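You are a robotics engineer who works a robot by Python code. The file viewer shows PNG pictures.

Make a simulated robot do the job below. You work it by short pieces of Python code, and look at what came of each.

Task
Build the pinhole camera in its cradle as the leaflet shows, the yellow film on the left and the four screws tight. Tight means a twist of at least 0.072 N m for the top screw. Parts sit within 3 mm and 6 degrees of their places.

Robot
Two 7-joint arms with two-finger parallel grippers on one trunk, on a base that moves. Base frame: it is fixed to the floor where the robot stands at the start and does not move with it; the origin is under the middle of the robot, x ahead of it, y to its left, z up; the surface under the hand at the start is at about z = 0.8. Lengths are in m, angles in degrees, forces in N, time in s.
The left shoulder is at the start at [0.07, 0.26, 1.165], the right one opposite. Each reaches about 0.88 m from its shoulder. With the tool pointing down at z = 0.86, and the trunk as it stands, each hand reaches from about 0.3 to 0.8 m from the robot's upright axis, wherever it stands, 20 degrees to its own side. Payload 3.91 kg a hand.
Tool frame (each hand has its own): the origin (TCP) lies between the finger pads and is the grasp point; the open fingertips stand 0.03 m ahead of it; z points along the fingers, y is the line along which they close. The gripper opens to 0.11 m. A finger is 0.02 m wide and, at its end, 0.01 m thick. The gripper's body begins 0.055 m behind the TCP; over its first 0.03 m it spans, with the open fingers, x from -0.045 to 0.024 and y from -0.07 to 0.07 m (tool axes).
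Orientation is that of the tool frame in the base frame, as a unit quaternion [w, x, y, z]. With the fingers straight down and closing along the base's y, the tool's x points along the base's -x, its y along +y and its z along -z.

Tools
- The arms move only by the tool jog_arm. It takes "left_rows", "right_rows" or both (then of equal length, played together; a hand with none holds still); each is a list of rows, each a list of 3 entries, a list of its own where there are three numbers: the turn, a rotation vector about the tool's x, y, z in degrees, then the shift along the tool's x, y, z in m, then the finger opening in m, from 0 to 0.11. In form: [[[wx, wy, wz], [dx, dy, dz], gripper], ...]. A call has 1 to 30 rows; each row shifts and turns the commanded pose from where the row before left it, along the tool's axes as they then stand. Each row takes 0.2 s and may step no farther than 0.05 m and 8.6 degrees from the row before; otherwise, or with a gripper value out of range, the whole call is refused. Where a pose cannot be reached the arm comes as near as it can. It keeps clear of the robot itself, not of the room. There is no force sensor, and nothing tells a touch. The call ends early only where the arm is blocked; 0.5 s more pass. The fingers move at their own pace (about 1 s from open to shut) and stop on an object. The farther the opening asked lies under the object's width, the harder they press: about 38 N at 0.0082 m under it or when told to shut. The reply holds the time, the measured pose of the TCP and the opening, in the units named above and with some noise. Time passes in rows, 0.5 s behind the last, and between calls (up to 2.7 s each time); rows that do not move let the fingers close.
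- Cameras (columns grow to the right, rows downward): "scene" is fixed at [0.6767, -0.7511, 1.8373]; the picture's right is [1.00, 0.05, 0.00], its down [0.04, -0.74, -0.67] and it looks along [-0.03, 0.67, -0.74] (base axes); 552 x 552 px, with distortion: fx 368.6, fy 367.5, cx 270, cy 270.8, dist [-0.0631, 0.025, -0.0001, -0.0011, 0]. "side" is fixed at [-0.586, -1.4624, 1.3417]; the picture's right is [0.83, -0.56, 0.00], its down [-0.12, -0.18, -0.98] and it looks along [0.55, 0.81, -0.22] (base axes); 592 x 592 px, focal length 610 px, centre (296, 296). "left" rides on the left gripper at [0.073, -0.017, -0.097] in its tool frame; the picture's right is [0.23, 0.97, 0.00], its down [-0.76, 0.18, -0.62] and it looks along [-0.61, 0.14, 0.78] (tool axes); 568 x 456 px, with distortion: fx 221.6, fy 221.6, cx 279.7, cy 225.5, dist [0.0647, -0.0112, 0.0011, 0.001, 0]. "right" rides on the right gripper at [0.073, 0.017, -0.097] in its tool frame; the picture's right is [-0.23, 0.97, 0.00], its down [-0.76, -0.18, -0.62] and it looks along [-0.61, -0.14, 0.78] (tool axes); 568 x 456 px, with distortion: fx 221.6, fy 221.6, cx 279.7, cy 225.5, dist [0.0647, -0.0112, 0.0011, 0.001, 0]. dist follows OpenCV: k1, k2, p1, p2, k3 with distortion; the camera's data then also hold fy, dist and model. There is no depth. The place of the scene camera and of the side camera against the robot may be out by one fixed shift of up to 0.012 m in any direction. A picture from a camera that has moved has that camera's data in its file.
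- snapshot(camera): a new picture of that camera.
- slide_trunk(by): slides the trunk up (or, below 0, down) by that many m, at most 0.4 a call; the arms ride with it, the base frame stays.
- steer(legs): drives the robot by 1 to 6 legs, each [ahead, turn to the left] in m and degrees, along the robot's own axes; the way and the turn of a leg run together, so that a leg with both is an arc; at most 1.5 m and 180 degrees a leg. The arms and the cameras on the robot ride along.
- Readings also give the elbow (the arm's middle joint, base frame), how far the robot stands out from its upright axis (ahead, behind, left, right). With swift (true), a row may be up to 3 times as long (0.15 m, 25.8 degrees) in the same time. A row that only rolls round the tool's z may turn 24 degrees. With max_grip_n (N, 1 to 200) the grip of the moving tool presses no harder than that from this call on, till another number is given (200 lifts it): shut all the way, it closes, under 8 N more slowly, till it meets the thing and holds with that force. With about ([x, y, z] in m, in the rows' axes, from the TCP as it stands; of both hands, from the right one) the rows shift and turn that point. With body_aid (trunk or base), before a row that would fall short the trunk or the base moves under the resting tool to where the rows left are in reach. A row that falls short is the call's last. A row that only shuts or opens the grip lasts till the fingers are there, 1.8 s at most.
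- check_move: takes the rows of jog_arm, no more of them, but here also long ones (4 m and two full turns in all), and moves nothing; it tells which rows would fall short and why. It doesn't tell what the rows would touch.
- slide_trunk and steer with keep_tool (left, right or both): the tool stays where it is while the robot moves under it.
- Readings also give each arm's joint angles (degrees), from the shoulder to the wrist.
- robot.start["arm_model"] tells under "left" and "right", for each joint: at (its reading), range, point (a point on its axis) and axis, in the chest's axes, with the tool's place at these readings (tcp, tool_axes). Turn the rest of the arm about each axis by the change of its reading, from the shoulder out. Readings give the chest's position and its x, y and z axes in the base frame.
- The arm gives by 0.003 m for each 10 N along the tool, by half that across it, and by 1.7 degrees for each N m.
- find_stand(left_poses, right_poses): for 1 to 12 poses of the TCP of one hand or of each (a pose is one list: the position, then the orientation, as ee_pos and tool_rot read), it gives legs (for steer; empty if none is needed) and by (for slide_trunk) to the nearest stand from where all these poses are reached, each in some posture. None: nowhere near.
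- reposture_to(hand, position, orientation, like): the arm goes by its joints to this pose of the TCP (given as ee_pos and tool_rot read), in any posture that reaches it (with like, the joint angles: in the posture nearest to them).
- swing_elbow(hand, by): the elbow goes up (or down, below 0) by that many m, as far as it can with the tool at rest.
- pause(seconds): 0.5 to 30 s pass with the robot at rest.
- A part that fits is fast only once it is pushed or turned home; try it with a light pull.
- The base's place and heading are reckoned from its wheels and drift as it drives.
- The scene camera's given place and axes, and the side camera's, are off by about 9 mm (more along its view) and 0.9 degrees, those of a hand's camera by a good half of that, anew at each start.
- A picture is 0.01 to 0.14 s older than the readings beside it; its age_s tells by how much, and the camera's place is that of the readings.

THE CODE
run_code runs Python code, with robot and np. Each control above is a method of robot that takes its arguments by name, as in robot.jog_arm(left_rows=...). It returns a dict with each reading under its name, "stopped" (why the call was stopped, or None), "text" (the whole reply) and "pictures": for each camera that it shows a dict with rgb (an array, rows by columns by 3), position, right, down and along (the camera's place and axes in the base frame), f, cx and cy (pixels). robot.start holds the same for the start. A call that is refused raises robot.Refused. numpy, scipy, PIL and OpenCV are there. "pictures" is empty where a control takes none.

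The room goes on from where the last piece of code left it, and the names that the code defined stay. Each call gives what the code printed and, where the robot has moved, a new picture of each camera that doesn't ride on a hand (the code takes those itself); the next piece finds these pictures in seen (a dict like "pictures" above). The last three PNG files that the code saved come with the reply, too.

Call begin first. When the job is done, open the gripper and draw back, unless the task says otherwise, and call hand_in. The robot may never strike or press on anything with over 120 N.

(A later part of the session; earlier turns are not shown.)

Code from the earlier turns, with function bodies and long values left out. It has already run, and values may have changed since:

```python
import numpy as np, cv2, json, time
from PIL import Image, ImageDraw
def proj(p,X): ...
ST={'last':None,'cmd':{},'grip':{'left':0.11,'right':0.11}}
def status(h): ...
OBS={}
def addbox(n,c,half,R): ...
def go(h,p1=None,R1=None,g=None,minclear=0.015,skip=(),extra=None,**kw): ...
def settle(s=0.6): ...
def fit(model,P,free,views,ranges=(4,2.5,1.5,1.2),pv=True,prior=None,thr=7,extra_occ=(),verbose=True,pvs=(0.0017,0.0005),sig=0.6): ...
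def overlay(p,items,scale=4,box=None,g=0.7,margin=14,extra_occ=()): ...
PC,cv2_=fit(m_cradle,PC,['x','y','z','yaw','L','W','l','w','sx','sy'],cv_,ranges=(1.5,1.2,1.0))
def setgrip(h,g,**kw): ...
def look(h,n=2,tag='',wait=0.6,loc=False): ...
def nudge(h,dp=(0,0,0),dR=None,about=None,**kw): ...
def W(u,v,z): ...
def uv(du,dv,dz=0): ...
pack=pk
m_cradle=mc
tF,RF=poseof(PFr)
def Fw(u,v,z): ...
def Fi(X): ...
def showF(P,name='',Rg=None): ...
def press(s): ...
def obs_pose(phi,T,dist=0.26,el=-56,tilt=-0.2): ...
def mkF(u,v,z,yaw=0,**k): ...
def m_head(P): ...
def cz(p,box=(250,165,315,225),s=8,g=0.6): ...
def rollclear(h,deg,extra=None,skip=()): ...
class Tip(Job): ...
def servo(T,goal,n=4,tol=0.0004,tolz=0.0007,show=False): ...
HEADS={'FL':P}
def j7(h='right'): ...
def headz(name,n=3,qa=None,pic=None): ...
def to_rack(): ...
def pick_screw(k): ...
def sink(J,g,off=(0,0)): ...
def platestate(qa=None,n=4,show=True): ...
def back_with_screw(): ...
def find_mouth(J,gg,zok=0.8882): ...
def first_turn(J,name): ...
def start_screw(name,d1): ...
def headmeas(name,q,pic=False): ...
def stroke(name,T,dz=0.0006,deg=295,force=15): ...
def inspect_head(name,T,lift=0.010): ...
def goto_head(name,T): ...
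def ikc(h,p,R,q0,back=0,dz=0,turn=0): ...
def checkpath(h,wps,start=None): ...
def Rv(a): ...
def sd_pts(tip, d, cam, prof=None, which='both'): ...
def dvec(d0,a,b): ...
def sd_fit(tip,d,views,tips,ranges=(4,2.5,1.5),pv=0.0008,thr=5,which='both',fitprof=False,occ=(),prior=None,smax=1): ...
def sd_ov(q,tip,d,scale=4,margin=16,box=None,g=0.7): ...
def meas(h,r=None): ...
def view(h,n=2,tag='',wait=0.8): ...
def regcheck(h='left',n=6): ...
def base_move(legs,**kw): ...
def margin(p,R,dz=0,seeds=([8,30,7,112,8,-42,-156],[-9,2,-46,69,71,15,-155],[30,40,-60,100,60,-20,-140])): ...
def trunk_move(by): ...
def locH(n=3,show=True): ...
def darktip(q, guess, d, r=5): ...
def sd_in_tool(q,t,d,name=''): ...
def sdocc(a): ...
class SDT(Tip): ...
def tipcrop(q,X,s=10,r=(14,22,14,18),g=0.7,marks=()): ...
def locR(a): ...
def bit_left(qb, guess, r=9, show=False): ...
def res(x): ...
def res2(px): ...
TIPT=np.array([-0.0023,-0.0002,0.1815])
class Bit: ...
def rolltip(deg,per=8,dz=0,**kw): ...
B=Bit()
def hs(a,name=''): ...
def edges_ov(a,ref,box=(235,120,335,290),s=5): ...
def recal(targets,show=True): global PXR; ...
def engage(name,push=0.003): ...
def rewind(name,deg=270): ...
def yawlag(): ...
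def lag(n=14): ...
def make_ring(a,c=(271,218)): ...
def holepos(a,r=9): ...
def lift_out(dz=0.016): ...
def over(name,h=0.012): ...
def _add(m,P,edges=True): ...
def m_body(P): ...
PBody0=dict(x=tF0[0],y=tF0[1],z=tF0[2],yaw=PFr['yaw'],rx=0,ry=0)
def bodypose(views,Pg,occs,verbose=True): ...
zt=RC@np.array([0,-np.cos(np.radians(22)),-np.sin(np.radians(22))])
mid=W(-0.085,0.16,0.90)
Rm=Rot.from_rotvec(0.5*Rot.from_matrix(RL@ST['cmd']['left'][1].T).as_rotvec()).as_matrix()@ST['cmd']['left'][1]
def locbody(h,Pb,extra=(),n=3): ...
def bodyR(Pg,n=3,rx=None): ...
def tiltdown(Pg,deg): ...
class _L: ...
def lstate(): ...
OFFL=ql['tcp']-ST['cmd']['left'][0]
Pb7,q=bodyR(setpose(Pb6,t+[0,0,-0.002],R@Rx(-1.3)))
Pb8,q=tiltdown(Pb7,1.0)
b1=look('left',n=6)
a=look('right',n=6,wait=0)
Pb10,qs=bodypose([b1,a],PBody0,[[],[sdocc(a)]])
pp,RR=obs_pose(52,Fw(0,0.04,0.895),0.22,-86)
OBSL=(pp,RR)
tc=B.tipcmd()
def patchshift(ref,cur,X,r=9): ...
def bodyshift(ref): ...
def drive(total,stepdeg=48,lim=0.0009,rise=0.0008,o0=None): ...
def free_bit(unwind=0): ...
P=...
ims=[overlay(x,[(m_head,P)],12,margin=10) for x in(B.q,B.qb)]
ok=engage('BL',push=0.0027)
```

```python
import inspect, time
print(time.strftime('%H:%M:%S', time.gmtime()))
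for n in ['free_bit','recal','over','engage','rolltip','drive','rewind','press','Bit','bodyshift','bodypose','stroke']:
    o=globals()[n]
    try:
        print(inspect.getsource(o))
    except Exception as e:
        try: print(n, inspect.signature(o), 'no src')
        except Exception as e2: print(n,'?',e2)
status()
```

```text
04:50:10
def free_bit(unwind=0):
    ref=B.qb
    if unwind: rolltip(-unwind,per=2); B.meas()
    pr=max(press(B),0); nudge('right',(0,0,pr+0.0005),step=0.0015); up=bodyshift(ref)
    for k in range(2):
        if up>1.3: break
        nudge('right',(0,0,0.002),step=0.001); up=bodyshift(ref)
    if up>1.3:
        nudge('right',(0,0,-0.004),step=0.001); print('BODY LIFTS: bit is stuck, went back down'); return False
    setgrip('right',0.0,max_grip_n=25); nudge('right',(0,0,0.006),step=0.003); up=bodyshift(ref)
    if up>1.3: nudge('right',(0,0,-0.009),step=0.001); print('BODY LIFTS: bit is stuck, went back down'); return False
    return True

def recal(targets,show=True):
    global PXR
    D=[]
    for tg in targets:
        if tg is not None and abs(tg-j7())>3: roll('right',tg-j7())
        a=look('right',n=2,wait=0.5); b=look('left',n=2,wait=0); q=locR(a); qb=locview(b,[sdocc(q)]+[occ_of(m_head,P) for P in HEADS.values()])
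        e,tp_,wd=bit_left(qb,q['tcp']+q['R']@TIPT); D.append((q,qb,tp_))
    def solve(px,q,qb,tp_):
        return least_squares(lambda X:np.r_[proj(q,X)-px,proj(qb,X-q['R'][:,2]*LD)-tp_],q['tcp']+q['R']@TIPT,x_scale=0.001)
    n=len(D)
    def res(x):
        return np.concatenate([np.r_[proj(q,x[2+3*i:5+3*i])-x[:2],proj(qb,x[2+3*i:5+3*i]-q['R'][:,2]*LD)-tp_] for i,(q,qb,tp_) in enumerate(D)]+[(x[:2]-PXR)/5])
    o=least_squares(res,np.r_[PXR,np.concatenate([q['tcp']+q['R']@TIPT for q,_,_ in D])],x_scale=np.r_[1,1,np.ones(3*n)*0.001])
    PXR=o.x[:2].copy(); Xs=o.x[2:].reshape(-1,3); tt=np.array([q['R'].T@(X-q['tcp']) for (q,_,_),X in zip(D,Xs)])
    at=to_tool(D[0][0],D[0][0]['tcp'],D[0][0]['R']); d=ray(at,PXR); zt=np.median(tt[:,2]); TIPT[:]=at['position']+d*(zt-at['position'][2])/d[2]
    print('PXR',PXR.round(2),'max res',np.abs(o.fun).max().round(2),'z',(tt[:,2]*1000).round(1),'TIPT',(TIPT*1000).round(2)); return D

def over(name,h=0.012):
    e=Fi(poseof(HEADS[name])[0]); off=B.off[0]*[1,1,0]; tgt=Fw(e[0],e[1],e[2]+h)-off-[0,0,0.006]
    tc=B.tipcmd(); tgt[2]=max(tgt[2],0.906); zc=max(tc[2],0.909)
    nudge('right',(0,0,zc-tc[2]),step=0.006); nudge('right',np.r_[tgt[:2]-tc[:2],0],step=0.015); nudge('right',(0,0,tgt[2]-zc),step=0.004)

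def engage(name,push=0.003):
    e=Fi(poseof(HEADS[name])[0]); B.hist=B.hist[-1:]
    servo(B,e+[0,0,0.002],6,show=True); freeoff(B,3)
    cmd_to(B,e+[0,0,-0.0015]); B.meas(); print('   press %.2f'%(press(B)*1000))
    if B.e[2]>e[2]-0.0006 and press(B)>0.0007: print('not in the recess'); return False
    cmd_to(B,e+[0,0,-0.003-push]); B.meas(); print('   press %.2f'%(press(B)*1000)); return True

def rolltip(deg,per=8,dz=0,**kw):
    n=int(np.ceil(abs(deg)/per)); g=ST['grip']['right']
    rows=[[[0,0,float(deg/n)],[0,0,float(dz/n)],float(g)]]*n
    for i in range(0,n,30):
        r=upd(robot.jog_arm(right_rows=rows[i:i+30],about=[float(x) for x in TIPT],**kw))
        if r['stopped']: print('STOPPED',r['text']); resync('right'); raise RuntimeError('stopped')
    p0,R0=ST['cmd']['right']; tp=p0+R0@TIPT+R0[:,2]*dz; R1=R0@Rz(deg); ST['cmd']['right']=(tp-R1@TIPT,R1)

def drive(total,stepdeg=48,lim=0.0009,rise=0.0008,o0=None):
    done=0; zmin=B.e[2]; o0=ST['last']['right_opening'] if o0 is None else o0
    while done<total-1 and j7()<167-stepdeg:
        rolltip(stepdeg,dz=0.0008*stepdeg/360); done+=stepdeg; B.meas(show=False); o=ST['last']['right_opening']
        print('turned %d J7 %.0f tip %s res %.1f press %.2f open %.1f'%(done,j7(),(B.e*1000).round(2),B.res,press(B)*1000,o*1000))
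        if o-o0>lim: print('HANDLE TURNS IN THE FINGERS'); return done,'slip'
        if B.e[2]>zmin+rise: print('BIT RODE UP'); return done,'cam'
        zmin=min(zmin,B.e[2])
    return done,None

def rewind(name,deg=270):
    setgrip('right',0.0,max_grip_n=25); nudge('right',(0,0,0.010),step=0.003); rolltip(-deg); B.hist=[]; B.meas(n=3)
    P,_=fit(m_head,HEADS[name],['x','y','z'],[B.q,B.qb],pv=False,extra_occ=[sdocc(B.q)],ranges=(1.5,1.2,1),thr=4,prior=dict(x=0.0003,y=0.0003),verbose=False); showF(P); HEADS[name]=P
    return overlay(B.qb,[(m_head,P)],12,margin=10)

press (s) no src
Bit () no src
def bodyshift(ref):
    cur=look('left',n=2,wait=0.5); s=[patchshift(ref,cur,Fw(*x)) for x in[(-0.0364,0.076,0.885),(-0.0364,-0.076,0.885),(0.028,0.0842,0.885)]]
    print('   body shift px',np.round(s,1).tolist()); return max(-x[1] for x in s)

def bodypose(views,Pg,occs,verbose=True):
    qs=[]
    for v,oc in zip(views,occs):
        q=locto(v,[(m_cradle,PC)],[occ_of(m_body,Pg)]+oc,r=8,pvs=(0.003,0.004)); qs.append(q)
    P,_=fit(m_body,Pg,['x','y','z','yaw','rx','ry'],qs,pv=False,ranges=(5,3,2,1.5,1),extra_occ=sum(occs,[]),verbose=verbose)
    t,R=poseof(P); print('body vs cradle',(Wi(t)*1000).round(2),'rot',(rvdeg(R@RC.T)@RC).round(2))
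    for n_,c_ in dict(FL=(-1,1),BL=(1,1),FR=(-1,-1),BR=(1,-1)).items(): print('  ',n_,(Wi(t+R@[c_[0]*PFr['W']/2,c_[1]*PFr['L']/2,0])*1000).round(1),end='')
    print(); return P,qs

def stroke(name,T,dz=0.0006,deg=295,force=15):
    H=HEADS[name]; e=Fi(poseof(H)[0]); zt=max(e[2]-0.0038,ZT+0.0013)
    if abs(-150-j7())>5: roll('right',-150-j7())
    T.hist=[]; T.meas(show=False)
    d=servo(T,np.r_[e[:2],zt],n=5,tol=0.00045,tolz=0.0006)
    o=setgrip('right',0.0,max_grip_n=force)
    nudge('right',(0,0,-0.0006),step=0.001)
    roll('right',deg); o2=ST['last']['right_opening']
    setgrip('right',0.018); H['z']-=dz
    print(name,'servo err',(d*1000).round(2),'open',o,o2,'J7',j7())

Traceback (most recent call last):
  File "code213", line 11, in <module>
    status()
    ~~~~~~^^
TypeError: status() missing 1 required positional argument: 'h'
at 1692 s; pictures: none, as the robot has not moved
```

```python
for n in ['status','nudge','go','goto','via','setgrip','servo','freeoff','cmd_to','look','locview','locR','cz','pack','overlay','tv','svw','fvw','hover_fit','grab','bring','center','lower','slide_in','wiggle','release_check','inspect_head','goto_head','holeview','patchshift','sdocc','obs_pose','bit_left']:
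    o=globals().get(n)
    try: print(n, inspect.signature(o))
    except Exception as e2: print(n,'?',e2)
print([m for m in dir(B) if not m.startswith('_')])
B.meas(); print(press(B))
B.pics('s1.png')
```

```text
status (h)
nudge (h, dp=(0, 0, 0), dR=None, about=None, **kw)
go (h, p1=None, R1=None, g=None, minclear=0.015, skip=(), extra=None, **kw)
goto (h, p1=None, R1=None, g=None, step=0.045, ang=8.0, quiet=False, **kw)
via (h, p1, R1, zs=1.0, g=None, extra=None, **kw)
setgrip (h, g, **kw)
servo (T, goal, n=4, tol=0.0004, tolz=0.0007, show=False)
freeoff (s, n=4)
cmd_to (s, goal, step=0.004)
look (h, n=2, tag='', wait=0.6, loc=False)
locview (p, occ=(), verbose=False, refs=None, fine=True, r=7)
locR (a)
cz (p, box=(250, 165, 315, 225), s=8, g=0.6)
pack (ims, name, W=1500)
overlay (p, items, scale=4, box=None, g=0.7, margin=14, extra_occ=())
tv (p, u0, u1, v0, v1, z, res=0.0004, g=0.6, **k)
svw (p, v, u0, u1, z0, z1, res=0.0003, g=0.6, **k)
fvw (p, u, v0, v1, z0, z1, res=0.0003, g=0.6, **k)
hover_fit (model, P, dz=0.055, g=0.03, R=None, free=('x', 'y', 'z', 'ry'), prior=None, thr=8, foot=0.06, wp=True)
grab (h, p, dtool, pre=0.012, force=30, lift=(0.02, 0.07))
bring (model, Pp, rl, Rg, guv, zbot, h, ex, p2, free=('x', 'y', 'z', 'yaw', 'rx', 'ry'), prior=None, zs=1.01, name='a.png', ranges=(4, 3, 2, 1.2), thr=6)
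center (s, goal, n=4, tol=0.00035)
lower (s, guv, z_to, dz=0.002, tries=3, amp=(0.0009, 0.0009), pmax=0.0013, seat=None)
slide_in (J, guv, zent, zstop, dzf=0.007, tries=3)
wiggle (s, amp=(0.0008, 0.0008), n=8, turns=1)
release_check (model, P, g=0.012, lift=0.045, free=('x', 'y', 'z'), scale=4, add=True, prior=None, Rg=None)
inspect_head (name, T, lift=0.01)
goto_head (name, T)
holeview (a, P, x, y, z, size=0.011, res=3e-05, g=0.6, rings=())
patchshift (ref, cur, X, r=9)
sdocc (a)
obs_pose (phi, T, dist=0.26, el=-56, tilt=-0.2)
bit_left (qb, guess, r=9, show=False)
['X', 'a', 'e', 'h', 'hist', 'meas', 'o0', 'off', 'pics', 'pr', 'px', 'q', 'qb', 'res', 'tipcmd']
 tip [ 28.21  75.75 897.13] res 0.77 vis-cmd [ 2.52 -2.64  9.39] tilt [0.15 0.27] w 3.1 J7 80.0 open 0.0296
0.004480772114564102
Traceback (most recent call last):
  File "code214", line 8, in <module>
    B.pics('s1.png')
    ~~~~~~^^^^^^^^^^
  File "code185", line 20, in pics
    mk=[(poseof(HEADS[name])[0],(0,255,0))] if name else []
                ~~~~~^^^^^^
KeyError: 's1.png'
at 1693 s; pictures: scene, side
```

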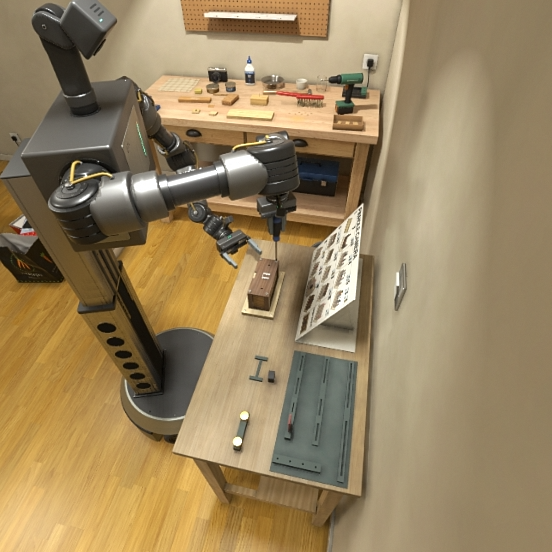

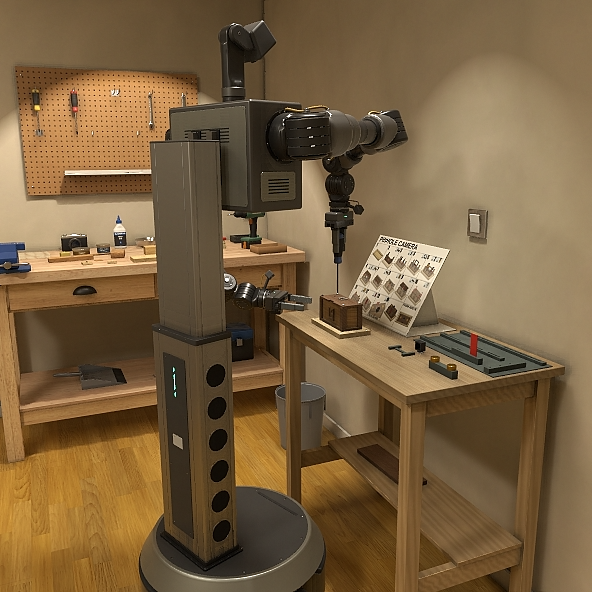

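```python
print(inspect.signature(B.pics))
ok=free_bit(0); print(ok)
if ok:
    B.hist=[]; B.meas(n=3)
    P,_=fit(m_head,HEADS['BL'],['x','y','z'],[B.q,B.qb],pv=False,extra_occ=[sdocc(B.q)],ranges=(1.5,1.2,1),thr=4,prior=dict(x=0.0003,y=0.0003),verbose=False); showF(P)
    P2,_=fit(m_head,HEADS['FL'],['x','y','z'],[B.q,B.qb],pv=False,extra_occ=[sdocc(B.q)],ranges=(1.5,1.2,1),thr=4,prior=dict(x=0.0003,y=0.0003),verbose=False); showF(P2)
    pack([overlay(B.qb,[(m_head,P)],12,margin=10),overlay(B.qb,[(m_head,P2)],12,margin=10),Image.fromarray(B.a['rgb']),Image.fromarray(B.qb['rgb'])],'a.png')
```

```text
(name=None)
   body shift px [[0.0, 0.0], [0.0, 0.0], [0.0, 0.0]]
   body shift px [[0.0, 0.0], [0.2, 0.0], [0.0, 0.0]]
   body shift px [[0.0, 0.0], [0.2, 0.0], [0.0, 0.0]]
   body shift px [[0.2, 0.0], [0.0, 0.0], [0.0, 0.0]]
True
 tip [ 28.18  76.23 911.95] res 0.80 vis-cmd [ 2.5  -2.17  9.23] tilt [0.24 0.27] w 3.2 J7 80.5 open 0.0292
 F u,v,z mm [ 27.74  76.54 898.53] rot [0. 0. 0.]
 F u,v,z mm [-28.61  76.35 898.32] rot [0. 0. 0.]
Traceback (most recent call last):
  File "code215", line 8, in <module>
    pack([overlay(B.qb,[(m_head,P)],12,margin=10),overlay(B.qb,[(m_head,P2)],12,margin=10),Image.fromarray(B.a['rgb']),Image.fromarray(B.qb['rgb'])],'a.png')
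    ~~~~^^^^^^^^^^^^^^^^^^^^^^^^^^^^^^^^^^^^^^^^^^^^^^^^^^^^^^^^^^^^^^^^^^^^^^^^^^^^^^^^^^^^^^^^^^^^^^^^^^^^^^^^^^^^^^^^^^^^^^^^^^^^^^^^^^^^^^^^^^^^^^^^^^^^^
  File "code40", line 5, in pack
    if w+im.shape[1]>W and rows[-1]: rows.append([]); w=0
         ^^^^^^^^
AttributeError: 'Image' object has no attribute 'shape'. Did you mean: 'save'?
at 1699 s; pictures: scene, side
```

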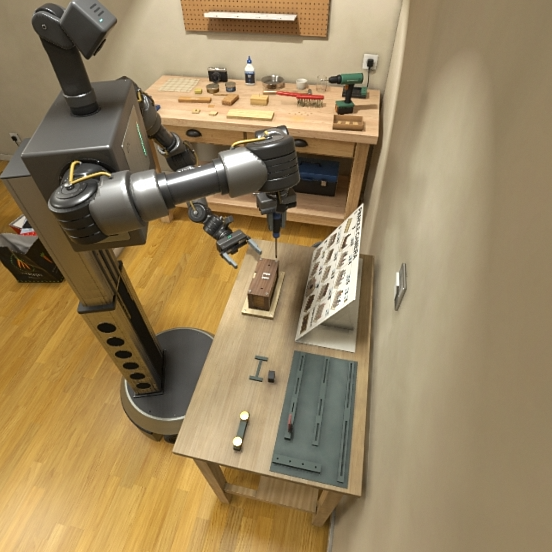

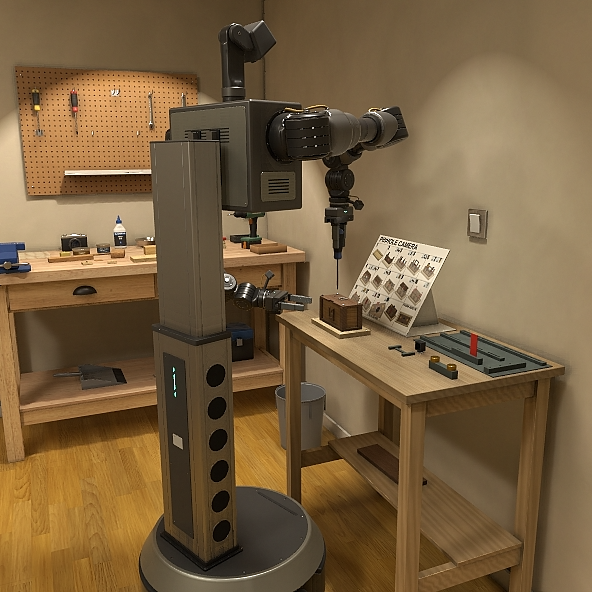

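```python
HEADS['BL']=P
im1=[overlay(B.qb,[(m_head,P)],12,margin=10),overlay(B.qb,[(m_head,P2)],12,margin=10),B.a['rgb'],B.qb['rgb']]
D=recal([None,-10,-80,-150])
B.hist=[]; B.meas(n=3)
pack(im1+[cz(B.a,(230,100,340,240),4)],'a.png')
```

```text
PXR [280.51 133.29] max res 0.32 z [175.  175.4 174.8 175.5] TIPT [ -2.9   -0.94 175.2 ]
 tip [ 32.15  73.7  911.73] res 0.13 vis-cmd [ 2.34 -1.59  5.03] tilt [-0.04  0.62] w 3.8 J7 -148.8 open 0.0292
at 1706 s; pictures: scene, side, a.png
```

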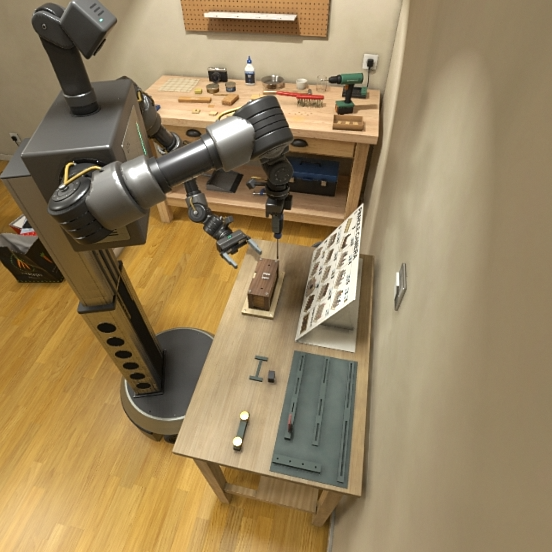

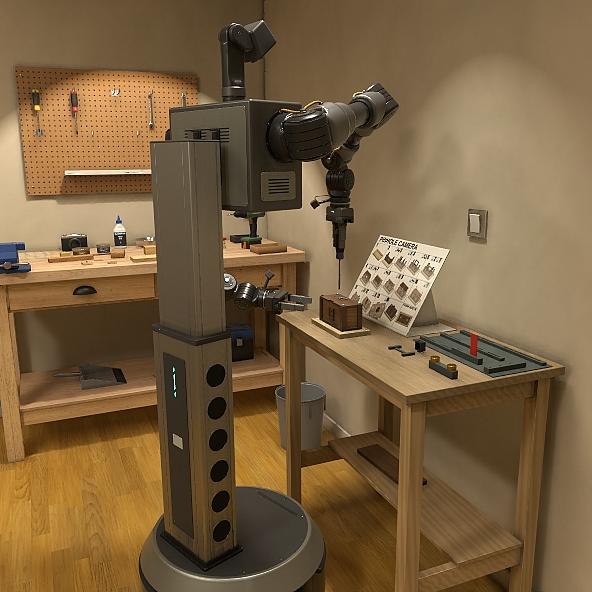

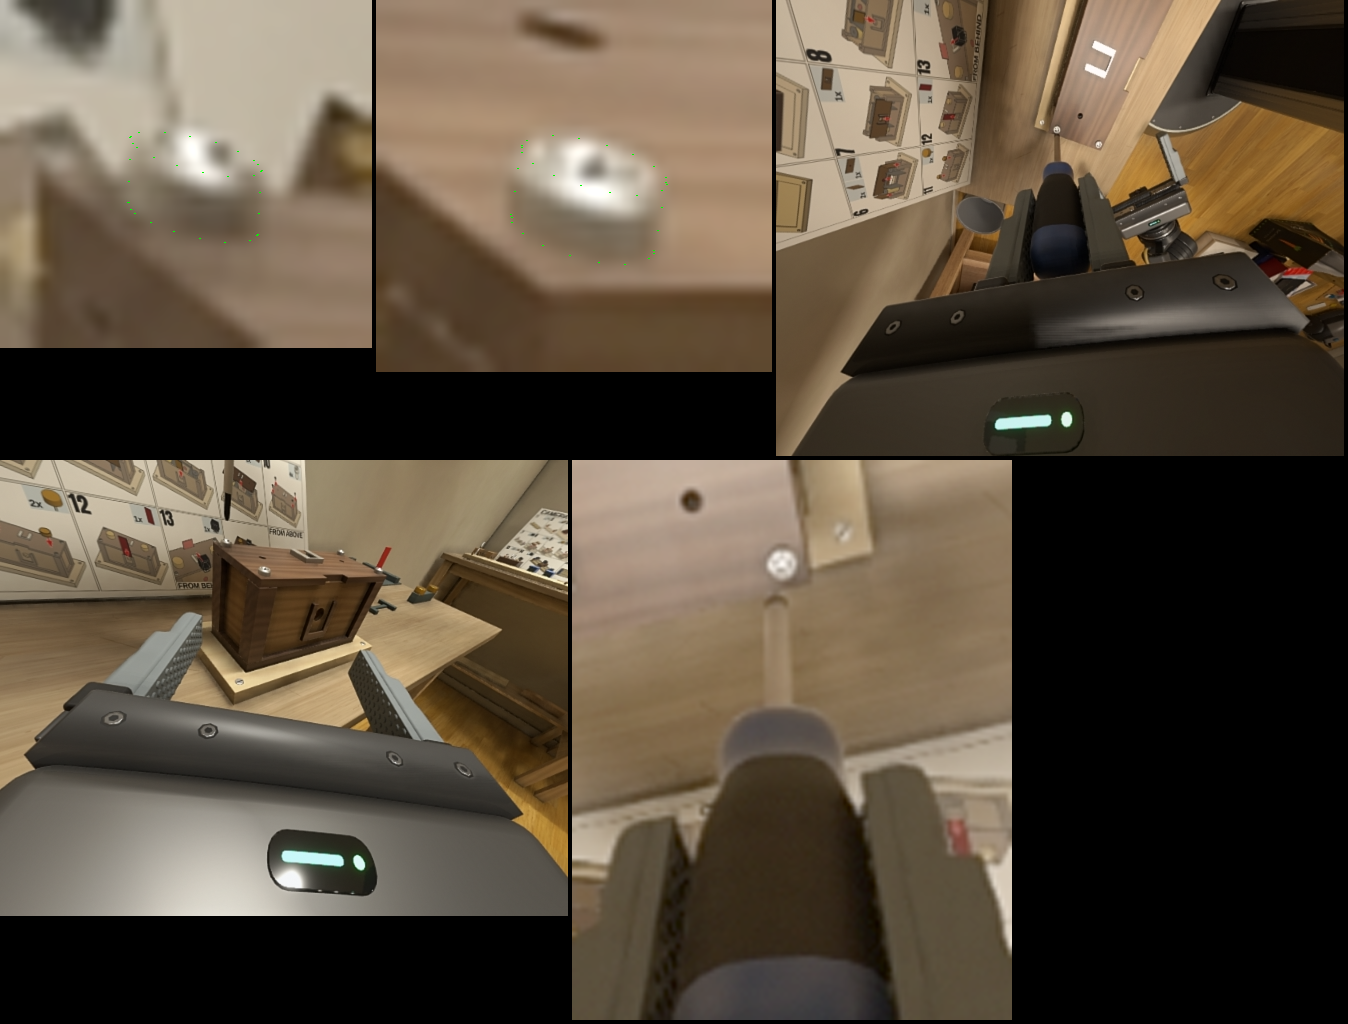

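```python
over('BL'); B.meas()
ok=engage('BL',0.003); print(ok, j7())
pack(B.pics('BL') if isinstance(B.pics('BL'),list) else [B.pics('BL')],'a.png')
```

```text
tip [ 27.8   76.12 911.08] res 0.12 vis-cmd [ 2.4  -2.02  5.08] tilt [-0.06  0.58] w 3.7 J7 -148.2 open 0.0292
 tip [ 28.14  75.66 900.86] res 0.01 vis-cmd [ 2.81 -2.9   5.41] tilt [-0.05  0.48] w 3.9 J7 -148.5 open 0.0292
 tip [ 27.29  75.63 900.58] res 0.06 vis-cmd [ 2.16 -3.37  5.3 ] tilt [-0.04  0.51] w 3.8 J7 -148.4 open 0.0292
 tip [ 27.32  75.65 900.58] res 0.06 vis-cmd [ 2.04 -3.66  5.31] tilt [-0.04  0.51] w 3.8 J7 -148.4 open 0.0292
 tip [ 27.46  77.13 900.61] res 0.01 vis-cmd [ 2.05 -2.72  5.42] tilt [-0.06  0.54] w 3.9 J7 -148.5 open 0.0292
 tip [ 27.43  77.1  900.64] res 0.01 vis-cmd [ 1.77 -2.69  5.45] tilt [-0.06  0.54] w 3.9 J7 -148.5 open 0.0292
 tip [ 28.84  76.55 900.09] res 0.01 vis-cmd [ 3.05 -3.02  4.96] tilt [-0.03  0.57] w 3.9 J7 -148.7 open 0.0292
 tip [ 27.75  76.75 897.18] res 0.05 vis-cmd [ 2.31 -2.6   5.43] tilt [-0.03  0.53] w 4.0 J7 -148.7 open 0.0292
   press 0.15
 tip [ 27.63  76.64 896.84] res 0.04 vis-cmd [ 2.18 -2.71  9.59] tilt [-0.16  0.67] w 4.0 J7 -149.0 open 0.0292
   press 4.31
True -149.0
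at 1716 s; pictures: scene, side, a.png
```

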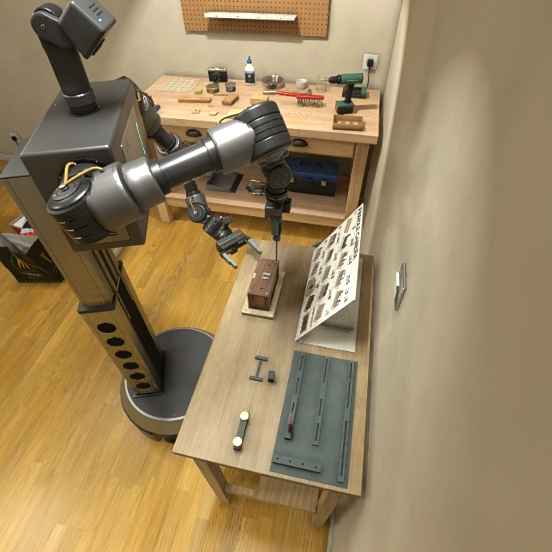

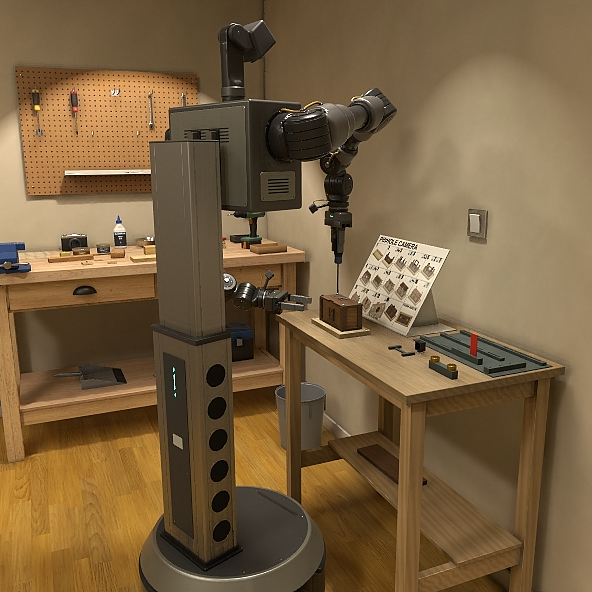

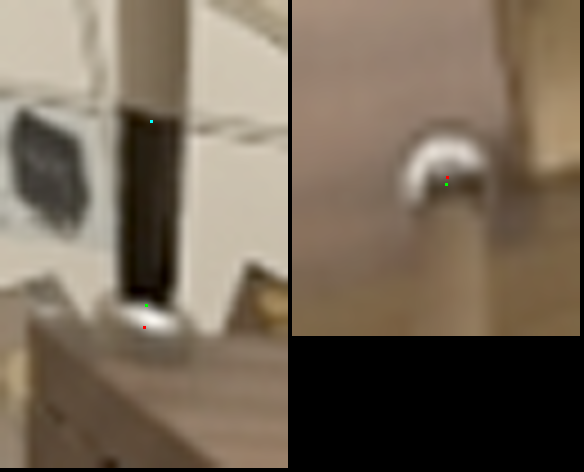

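```python
setgrip('right',0.0,max_grip_n=8); B.meas()
o0=ST['last']['right_opening']
r=drive(144,12,lim=0.0009,rise=0.0008,o0=o0); print(r)
```

```text
tip [ 27.9   76.62 896.88] res 0.14 vis-cmd [ 2.45 -2.73  9.63] tilt [0.43 0.25] w 3.9 J7 -148.9 open 0.0294
turned 12 J7 -138 tip [ 28.26  76.28 896.76] res 0.0 press 4.25 open 29.4
turned 24 J7 -127 tip [ 30.38  75.31 896.4 ] res 0.4 press 3.93 open 29.4
turned 36 J7 -116 tip [ 28.57  75.85 896.71] res 0.2 press 4.26 open 29.4
turned 48 J7 -106 tip [ 28.15  76.25 896.66] res 0.2 press 4.23 open 29.4
turned 60 J7 -94 tip [ 28.18  76.36 896.66] res 0.0 press 4.27 open 29.4
turned 72 J7 -84 tip [ 27.64  76.7  895.91] res 0.1 press 3.54 open 29.4
turned 84 J7 -73 tip [ 28.15  76.49 895.73] res 0.0 press 3.38 open 29.4
turned 96 J7 -62 tip [ 27.78  76.42 895.76] res 0.2 press 3.44 open 29.4
turned 108 J7 -51 tip [ 27.98  76.35 895.77] res 0.0 press 3.48 open 29.4
turned 120 J7 -40 tip [ 28.1   76.3  895.63] res 0.0 press 3.36 open 29.4
turned 132 J7 -27 tip [ 27.46  76.21 895.72] res 0.5 press 3.49 open 29.4
turned 144 J7 -15 tip [ 27.73  76.51 895.52] res 0.2 press 3.31 open 29.4
(144, None)
at 1734 s; pictures: scene, side
```

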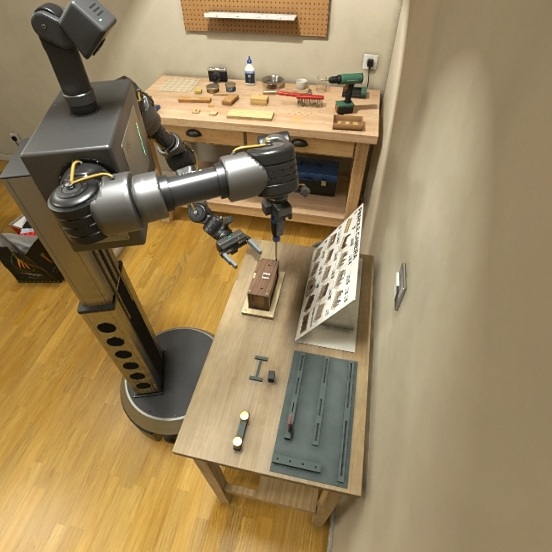

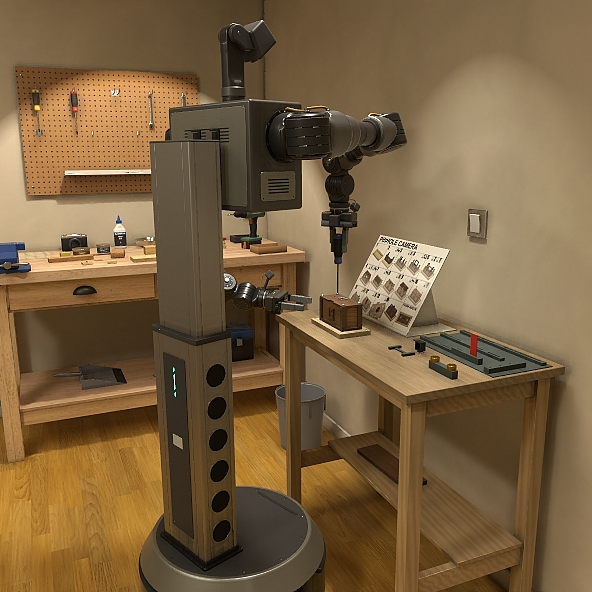

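```python
r=drive(168,12,lim=0.0007,rise=0.0008,o0=o0); print(r)
```

```text
turned 12 J7 -3 tip [ 27.68  76.58 895.56] res 0.0 press 3.37 open 29.4
turned 24 J7 8 tip [ 27.74  76.83 895.59] res 0.0 press 3.43 open 29.4
turned 36 J7 21 tip [ 27.69  76.71 895.45] res 0.3 press 3.32 open 29.4
turned 48 J7 32 tip [ 28.01  76.62 895.35] res 0.4 press 3.25 open 29.4
turned 60 J7 45 tip [ 27.91  76.74 895.49] res 0.6 press 3.42 open 29.4
turned 72 J7 57 tip [ 27.97  76.39 895.51] res 0.7 press 3.46 open 29.4
turned 84 J7 70 tip [ 27.85  76.27 895.44] res 0.5 press 3.42 open 29.4
turned 96 J7 81 tip [ 28.09  76.54 895.49] res 0.2 press 3.50 open 29.4
turned 108 J7 94 tip [ 28.12  76.5  895.3 ] res 0.1 press 3.33 open 29.4
turned 120 J7 105 tip [ 27.98  76.73 895.44] res 0.2 press 3.50 open 29.4
turned 132 J7 118 tip [ 27.83  76.85 895.45] res 0.5 press 3.53 open 29.4
turned 144 J7 129 tip [ 27.82  76.71 895.52] res 0.3 press 3.63 open 29.4
turned 156 J7 142 tip [ 28.12  76.89 895.4 ] res 0.6 press 3.54 open 29.3
turned 168 J7 153 tip [ 27.48  76.4  895.6 ] res 0.5 press 3.77 open 29.3
(168, None)
at 1753 s; pictures: scene, side
```

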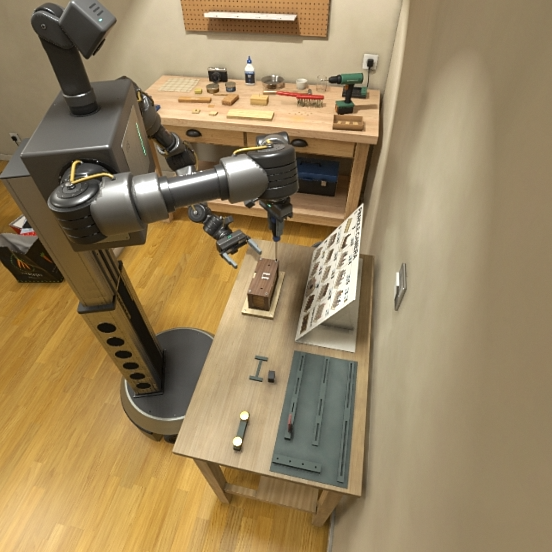

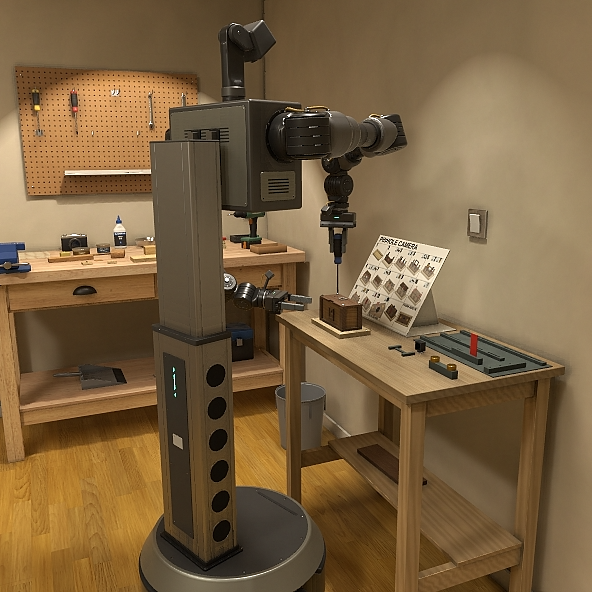

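```python
def cycle(name,deg=270,push=0.003,unwind=3):
    if not free_bit(unwind): return False
    rolltip(-(deg-unwind)); B.hist=[]; B.meas(n=3)
    P,_=fit(m_head,HEADS[name],['x','y','z'],[B.q,B.qb],pv=False,extra_occ=[sdocc(B.q)],ranges=(1.5,1.2,1),thr=4,prior=dict(x=0.0003,y=0.0003),verbose=False); showF(P)
    over(name); B.meas()
    return engage(name,push)
ok=cycle('BL'); print(ok,j7())
pack(B.pics('BL') if isinstance(B.pics('BL'),list) else [B.pics('BL')],'a.png')
```

```text
tip [ 28.99  75.78 895.4 ] res 0.73 vis-cmd [ 3.55 -3.57  8.84] tilt [0.21 0.13] w 3.3 J7 150.8 open 0.0293
   body shift px [[0.8, 0.0], [0.5, 0.0], [0.5, 0.0]]
   body shift px [[0.5, 0.0], [0.5, 0.0], [0.2, -0.2]]
   body shift px [[1.2, -0.2], [0.5, 0.0], [0.5, -0.2]]
   body shift px [[1.0, -0.2], [0.5, 0.0], [0.5, 0.0]]
 tip [ 28.57  76.55 908.49] res 0.48 vis-cmd [ 3.13 -2.8   7.86] tilt [-0.06  0.52] w 3.2 J7 -108.8 open 0.0293
 F u,v,z mm [ 27.94  76.55 898.21] rot [0. 0. 0.]
 tip [ 26.76  76.44 913.38] res 0.49 vis-cmd [ 2.16 -2.9   7.38] tilt [-0.09  0.45] w 3.0 J7 -108.4 open 0.0293
 tip [ 28.77  76.65 900.37] res 0.46 vis-cmd [ 3.19 -2.8   7.22] tilt [-0.04  0.49] w 3.0 J7 -109.1 open 0.0293
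 tip [ 28.04  76.75 900.97] res 0.41 vis-cmd [ 2.97 -2.64  7.74] tilt [-0.02  0.54] w 2.9 J7 -109.0 open 0.0293
 tip [ 27.33  75.87 897.43] res 0.30 vis-cmd [ 2.36 -3.46  7.85] tilt [-0.11  0.5 ] w 3.6 J7 -108.9 open 0.0293
   press 0.40
 tip [ 27.77  76.14 896.03] res 0.47 vis-cmd [ 2.8  -3.19 10.94] tilt [-0.07  0.51] w 3.1 J7 -109.2 open 0.0293
   press 3.50
True -109.2
at 1775 s; pictures: scene, side, a.png
```

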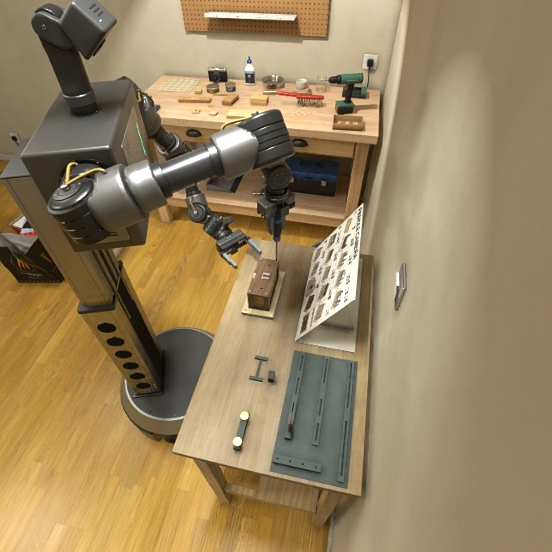

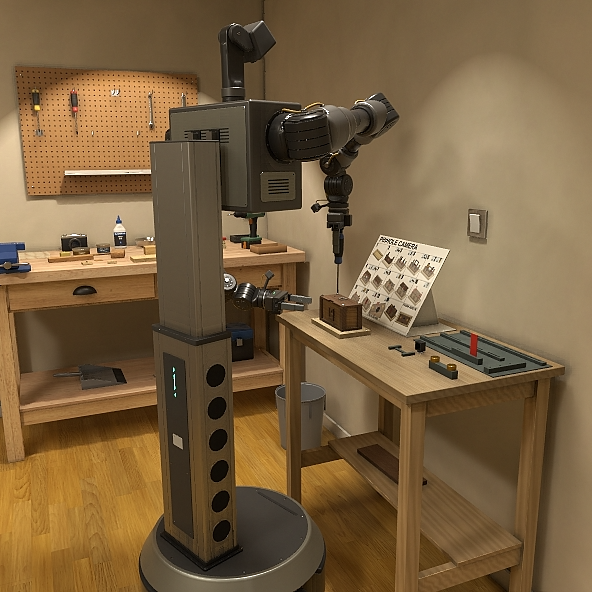

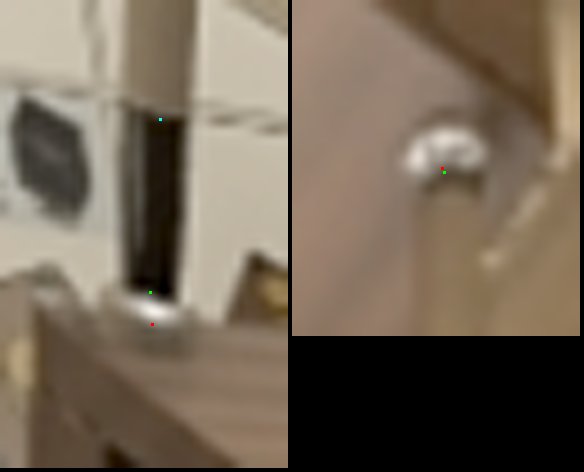

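```python
setgrip('right',0.0,max_grip_n=8); B.meas()
o0=ST['last']['right_opening']
r=drive(144,12,lim=0.0007,rise=0.0008,o0=o0); print(r)
```

```text
tip [ 27.77  76.1  895.61] res 0.52 vis-cmd [ 2.81 -3.23 10.52] tilt [-0.13  0.47] w 3.0 J7 -109.3 open 0.0295
turned 12 J7 -99 tip [ 27.98  76.22 895.52] res 0.1 press 3.01 open 29.5
turned 24 J7 -88 tip [ 28.28  76.26 895.55] res 0.0 press 3.07 open 29.7
turned 36 J7 -77 tip [ 27.37  76.98 895.58] res 0.1 press 3.13 open 29.7
turned 48 J7 -66 tip [ 27.75  76.61 895.53] res 0.1 press 3.10 open 29.6
turned 60 J7 -56 tip [ 27.86  76.66 895.41] res 0.2 press 3.01 open 29.5
turned 72 J7 -44 tip [ 28.27  76.35 895.53] res 0.0 press 3.16 open 29.1
turned 84 J7 -34 tip [ 28.29  76.39 895.39] res 0.3 press 3.04 open 29.2
turned 96 J7 -22 tip [ 28.29  76.45 895.53] res 0.2 press 3.21 open 29.6
turned 108 J7 -10 tip [ 28.16  76.25 895.4 ] res 0.4 press 3.11 open 29.7
turned 120 J7 2 tip [ 27.49  76.47 895.54] res 0.5 press 3.28 open 30.3
HANDLE TURNS IN THE FINGERS
(120, 'slip')
at 1790 s; pictures: scene, side
```

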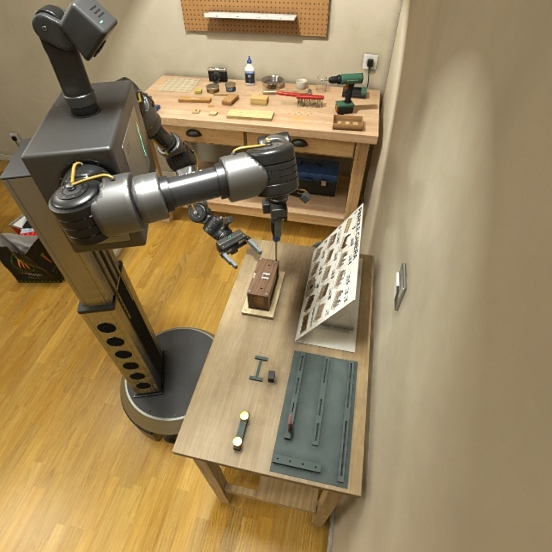

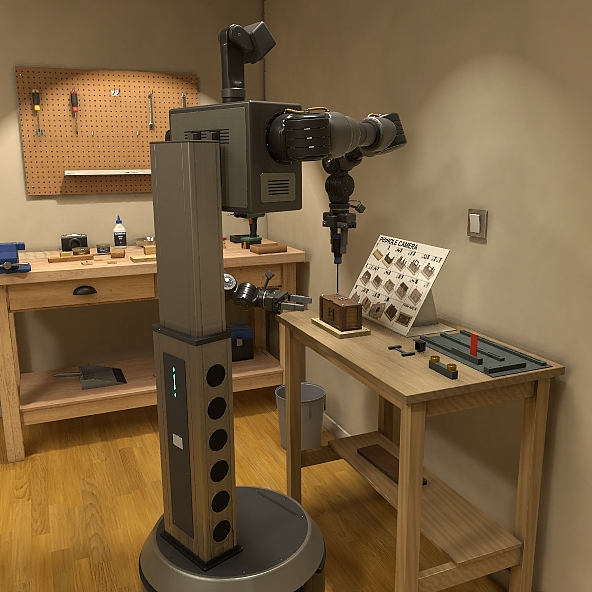

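```python
a=look('right',n=2,wait=0.5)
pack([cz(a,(230,120,340,290),5),cz(D[-1][0],(230,120,340,290),5),cz(D[0][0],(230,120,340,290),5)],'a.png')
```

```text
at 1790 s; pictures: scene, side, a.png
```

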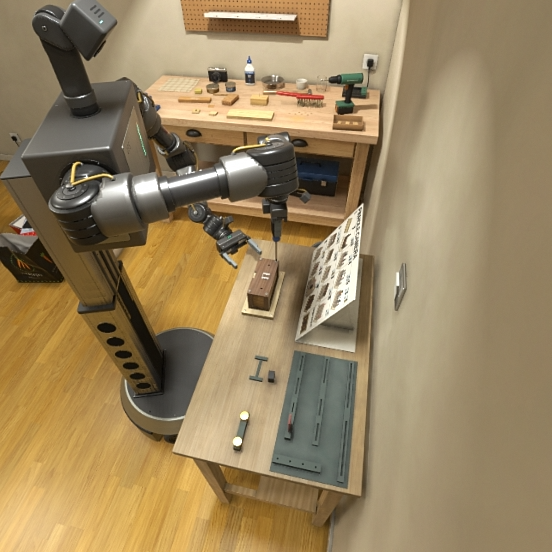

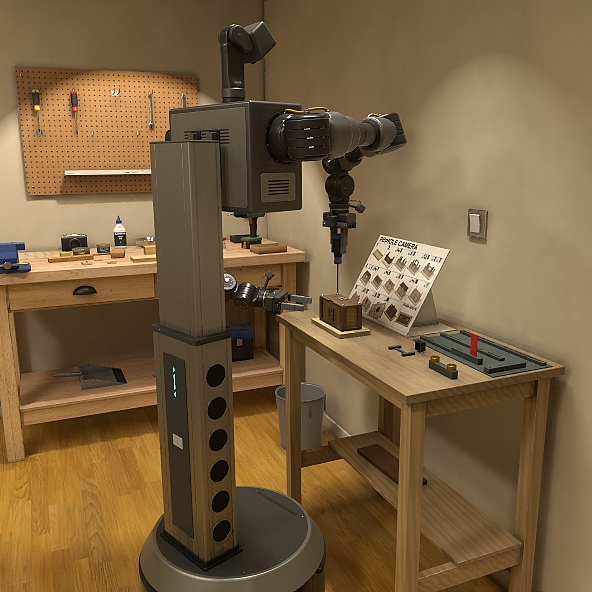

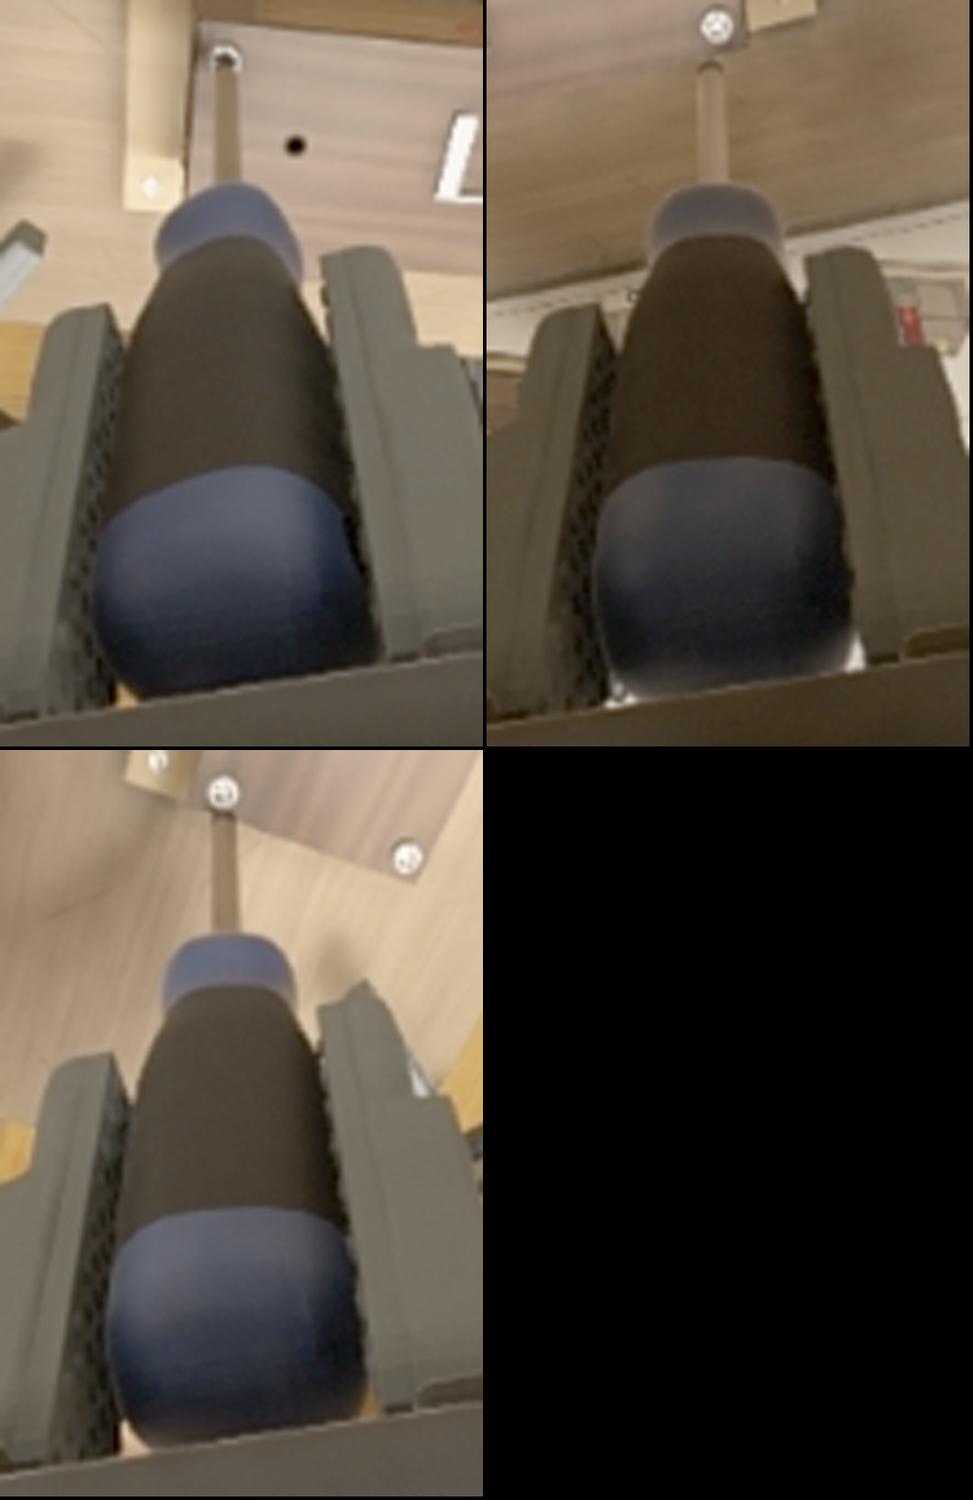

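```python
B.meas()
ok=free_bit(2); print(ok)
B.meas()
```

```text
tip [ 27.42  76.44 895.45] res 0.57 vis-cmd [ 2.45 -2.89 10.63] tilt [-0.01  0.53] w 3.3 J7 2.4 open 0.0303
 tip [ 27.84  76.29 895.54] res 0.60 vis-cmd [ 2.88 -3.04 10.72] tilt [0.06 0.67] w 3.3 J7 0.9 open 0.0303
   body shift px [[0.5, 0.0], [0.2, 0.0], [0.2, 0.0]]
   body shift px [[0.5, 0.0], [0.2, 0.0], [0.2, 0.0]]
   body shift px [[0.5, 0.0], [0.2, 0.0], [0.2, 0.0]]
   body shift px [[0.5, 0.0], [0.2, 0.0], [0.2, 0.0]]
True
 tip [ 29.01  75.78 908.34] res 0.66 vis-cmd [ 4.05 -3.55  9.74] tilt [-0.05  0.52] w 3.3 J7 1.2 open 0.0297
at 1798 s; pictures: scene, side
```

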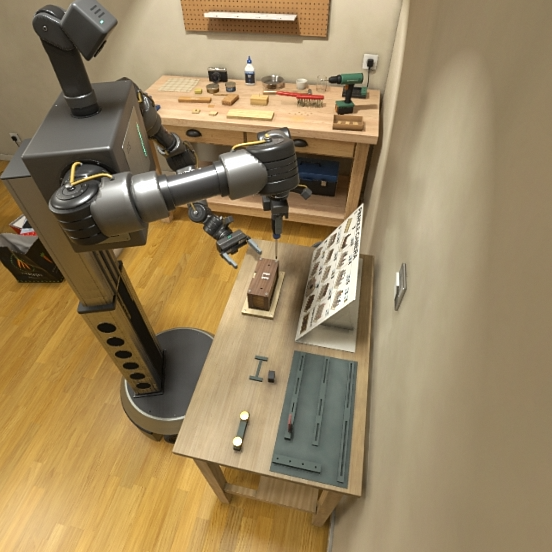

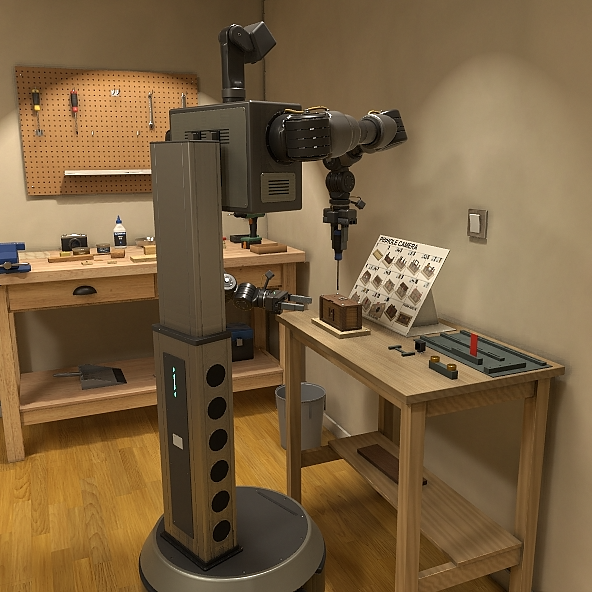

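```python
print(OBSL)
print(ST['cmd']['left'])
for phi in [52,35,20,5]:
    p,R=obs_pose(phi,Fw(0,-0.06,0.895),0.22,-86)
    cam=p+R@np.array([0.073,-0.017,-0.097])
    f1=p+R@np.array([0,0.055,0.03]); f2=p+R@np.array([0,-0.055,0.03])
    print(phi,'tcp',Fi(p).round(3),'cam',Fi(cam).round(3),'tips',Fi(f1).round(3),Fi(f2).round(3))
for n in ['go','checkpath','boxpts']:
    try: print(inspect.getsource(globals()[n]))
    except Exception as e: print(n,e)
print(OBS.keys() if hasattr(OBS,'keys') else len(OBS))
```

```text
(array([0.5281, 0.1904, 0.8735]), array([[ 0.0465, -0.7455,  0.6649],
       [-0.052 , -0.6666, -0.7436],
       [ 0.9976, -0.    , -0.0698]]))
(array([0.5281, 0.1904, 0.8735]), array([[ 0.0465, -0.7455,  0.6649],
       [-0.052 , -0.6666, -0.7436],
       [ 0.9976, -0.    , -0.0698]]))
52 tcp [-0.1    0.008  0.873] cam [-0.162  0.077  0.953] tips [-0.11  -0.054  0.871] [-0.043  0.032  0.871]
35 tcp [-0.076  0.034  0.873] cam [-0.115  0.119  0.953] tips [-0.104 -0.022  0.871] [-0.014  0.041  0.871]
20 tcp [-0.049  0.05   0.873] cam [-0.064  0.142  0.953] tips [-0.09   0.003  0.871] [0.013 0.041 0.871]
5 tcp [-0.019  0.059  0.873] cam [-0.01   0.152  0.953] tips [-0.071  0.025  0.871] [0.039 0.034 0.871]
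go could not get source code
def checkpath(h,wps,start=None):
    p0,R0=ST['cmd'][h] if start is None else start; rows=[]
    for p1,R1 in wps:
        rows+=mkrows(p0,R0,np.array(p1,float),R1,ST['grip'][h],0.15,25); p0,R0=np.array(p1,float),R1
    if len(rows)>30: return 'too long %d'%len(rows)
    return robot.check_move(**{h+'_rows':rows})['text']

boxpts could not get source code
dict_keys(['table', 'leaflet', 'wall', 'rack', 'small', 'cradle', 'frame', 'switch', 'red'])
at 1798 s; pictures: none, as the robot has not moved
```

```python
for phi,d in [(65,0.22),(75,0.22),(85,0.22)]:
    p,R=obs_pose(phi,Fw(0,-0.06,0.895),d,-86)
    cam=p+R@np.array([0.073,-0.017,-0.097])
    f1=p+R@np.array([0,0.055,0.03]); f2=p+R@np.array([0,-0.055,0.03])
    print(phi,'tcp',Fi(p).round(3),'cam',Fi(cam).round(3),'tips',Fi(f1).round(3),Fi(f2).round(3),'wrist',(p-R[:,2]*0.25).round(3))
    print('   ',checkpath('left',[(p,R)])[:400])
print(ST['last']['text'][:1800])
```

```text
65 tcp [-0.113 -0.017  0.873] cam [-0.189  0.037  0.953] tips [-0.109 -0.079  0.871] [-0.062  0.02   0.871] wrist [0.29  0.214 0.891]
    every row is in reach
75 tcp [-0.118 -0.037  0.873] cam [-0.203  0.003  0.953] tips [-0.104 -0.098  0.871] [-0.075  0.008  0.871] wrist [0.259 0.158 0.891]
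    every row is in reach
85 tcp [-0.121 -0.058  0.873] cam [-0.21  -0.033  0.953] tips [-0.096 -0.115  0.871] [-0.086 -0.006  0.871] wrist [0.238 0.097 0.891]
    every row is in reach
time: 1798.1
left_ee_pos: [0.5277, 0.1892, 0.8729]
left_tool_rot: [0.279, 0.668, -0.3, 0.622]
left_opening: 0.0996
left_joint angles: [19.3, 35.6, -92.9, 83.6, 33.4, 23.0, -142.4]
left_elbow: [0.2632, 0.5098, 1.0876]
right_ee_pos: [0.6522, 0.1361, 1.0804]
right_tool_rot: [-0.001, 0.996, 0.088, -0.004]
right_opening: 0.0297
right_joint angles: [95.6, -4.2, -109.5, 86.7, -70.4, 7.2, 1.2]
right_elbow: [0.6472, -0.0879, 1.4214]
trunk travel left (down, up): [-0.908, 0.032]
robot x, y, heading: [0.1762, 0.0318, 10.3]
stands out: [0.59, 0.284, 0.527, 0.323]
chest position: [0.1765, 0.0324, 1.3955]
chest axes: [[0.9836, 0.1803, -0.0003], [-0.1803, 0.9836, -0.0002], [0.0002, 0.0002, 1.0]]
at 1798 s; pictures: scene, side
```

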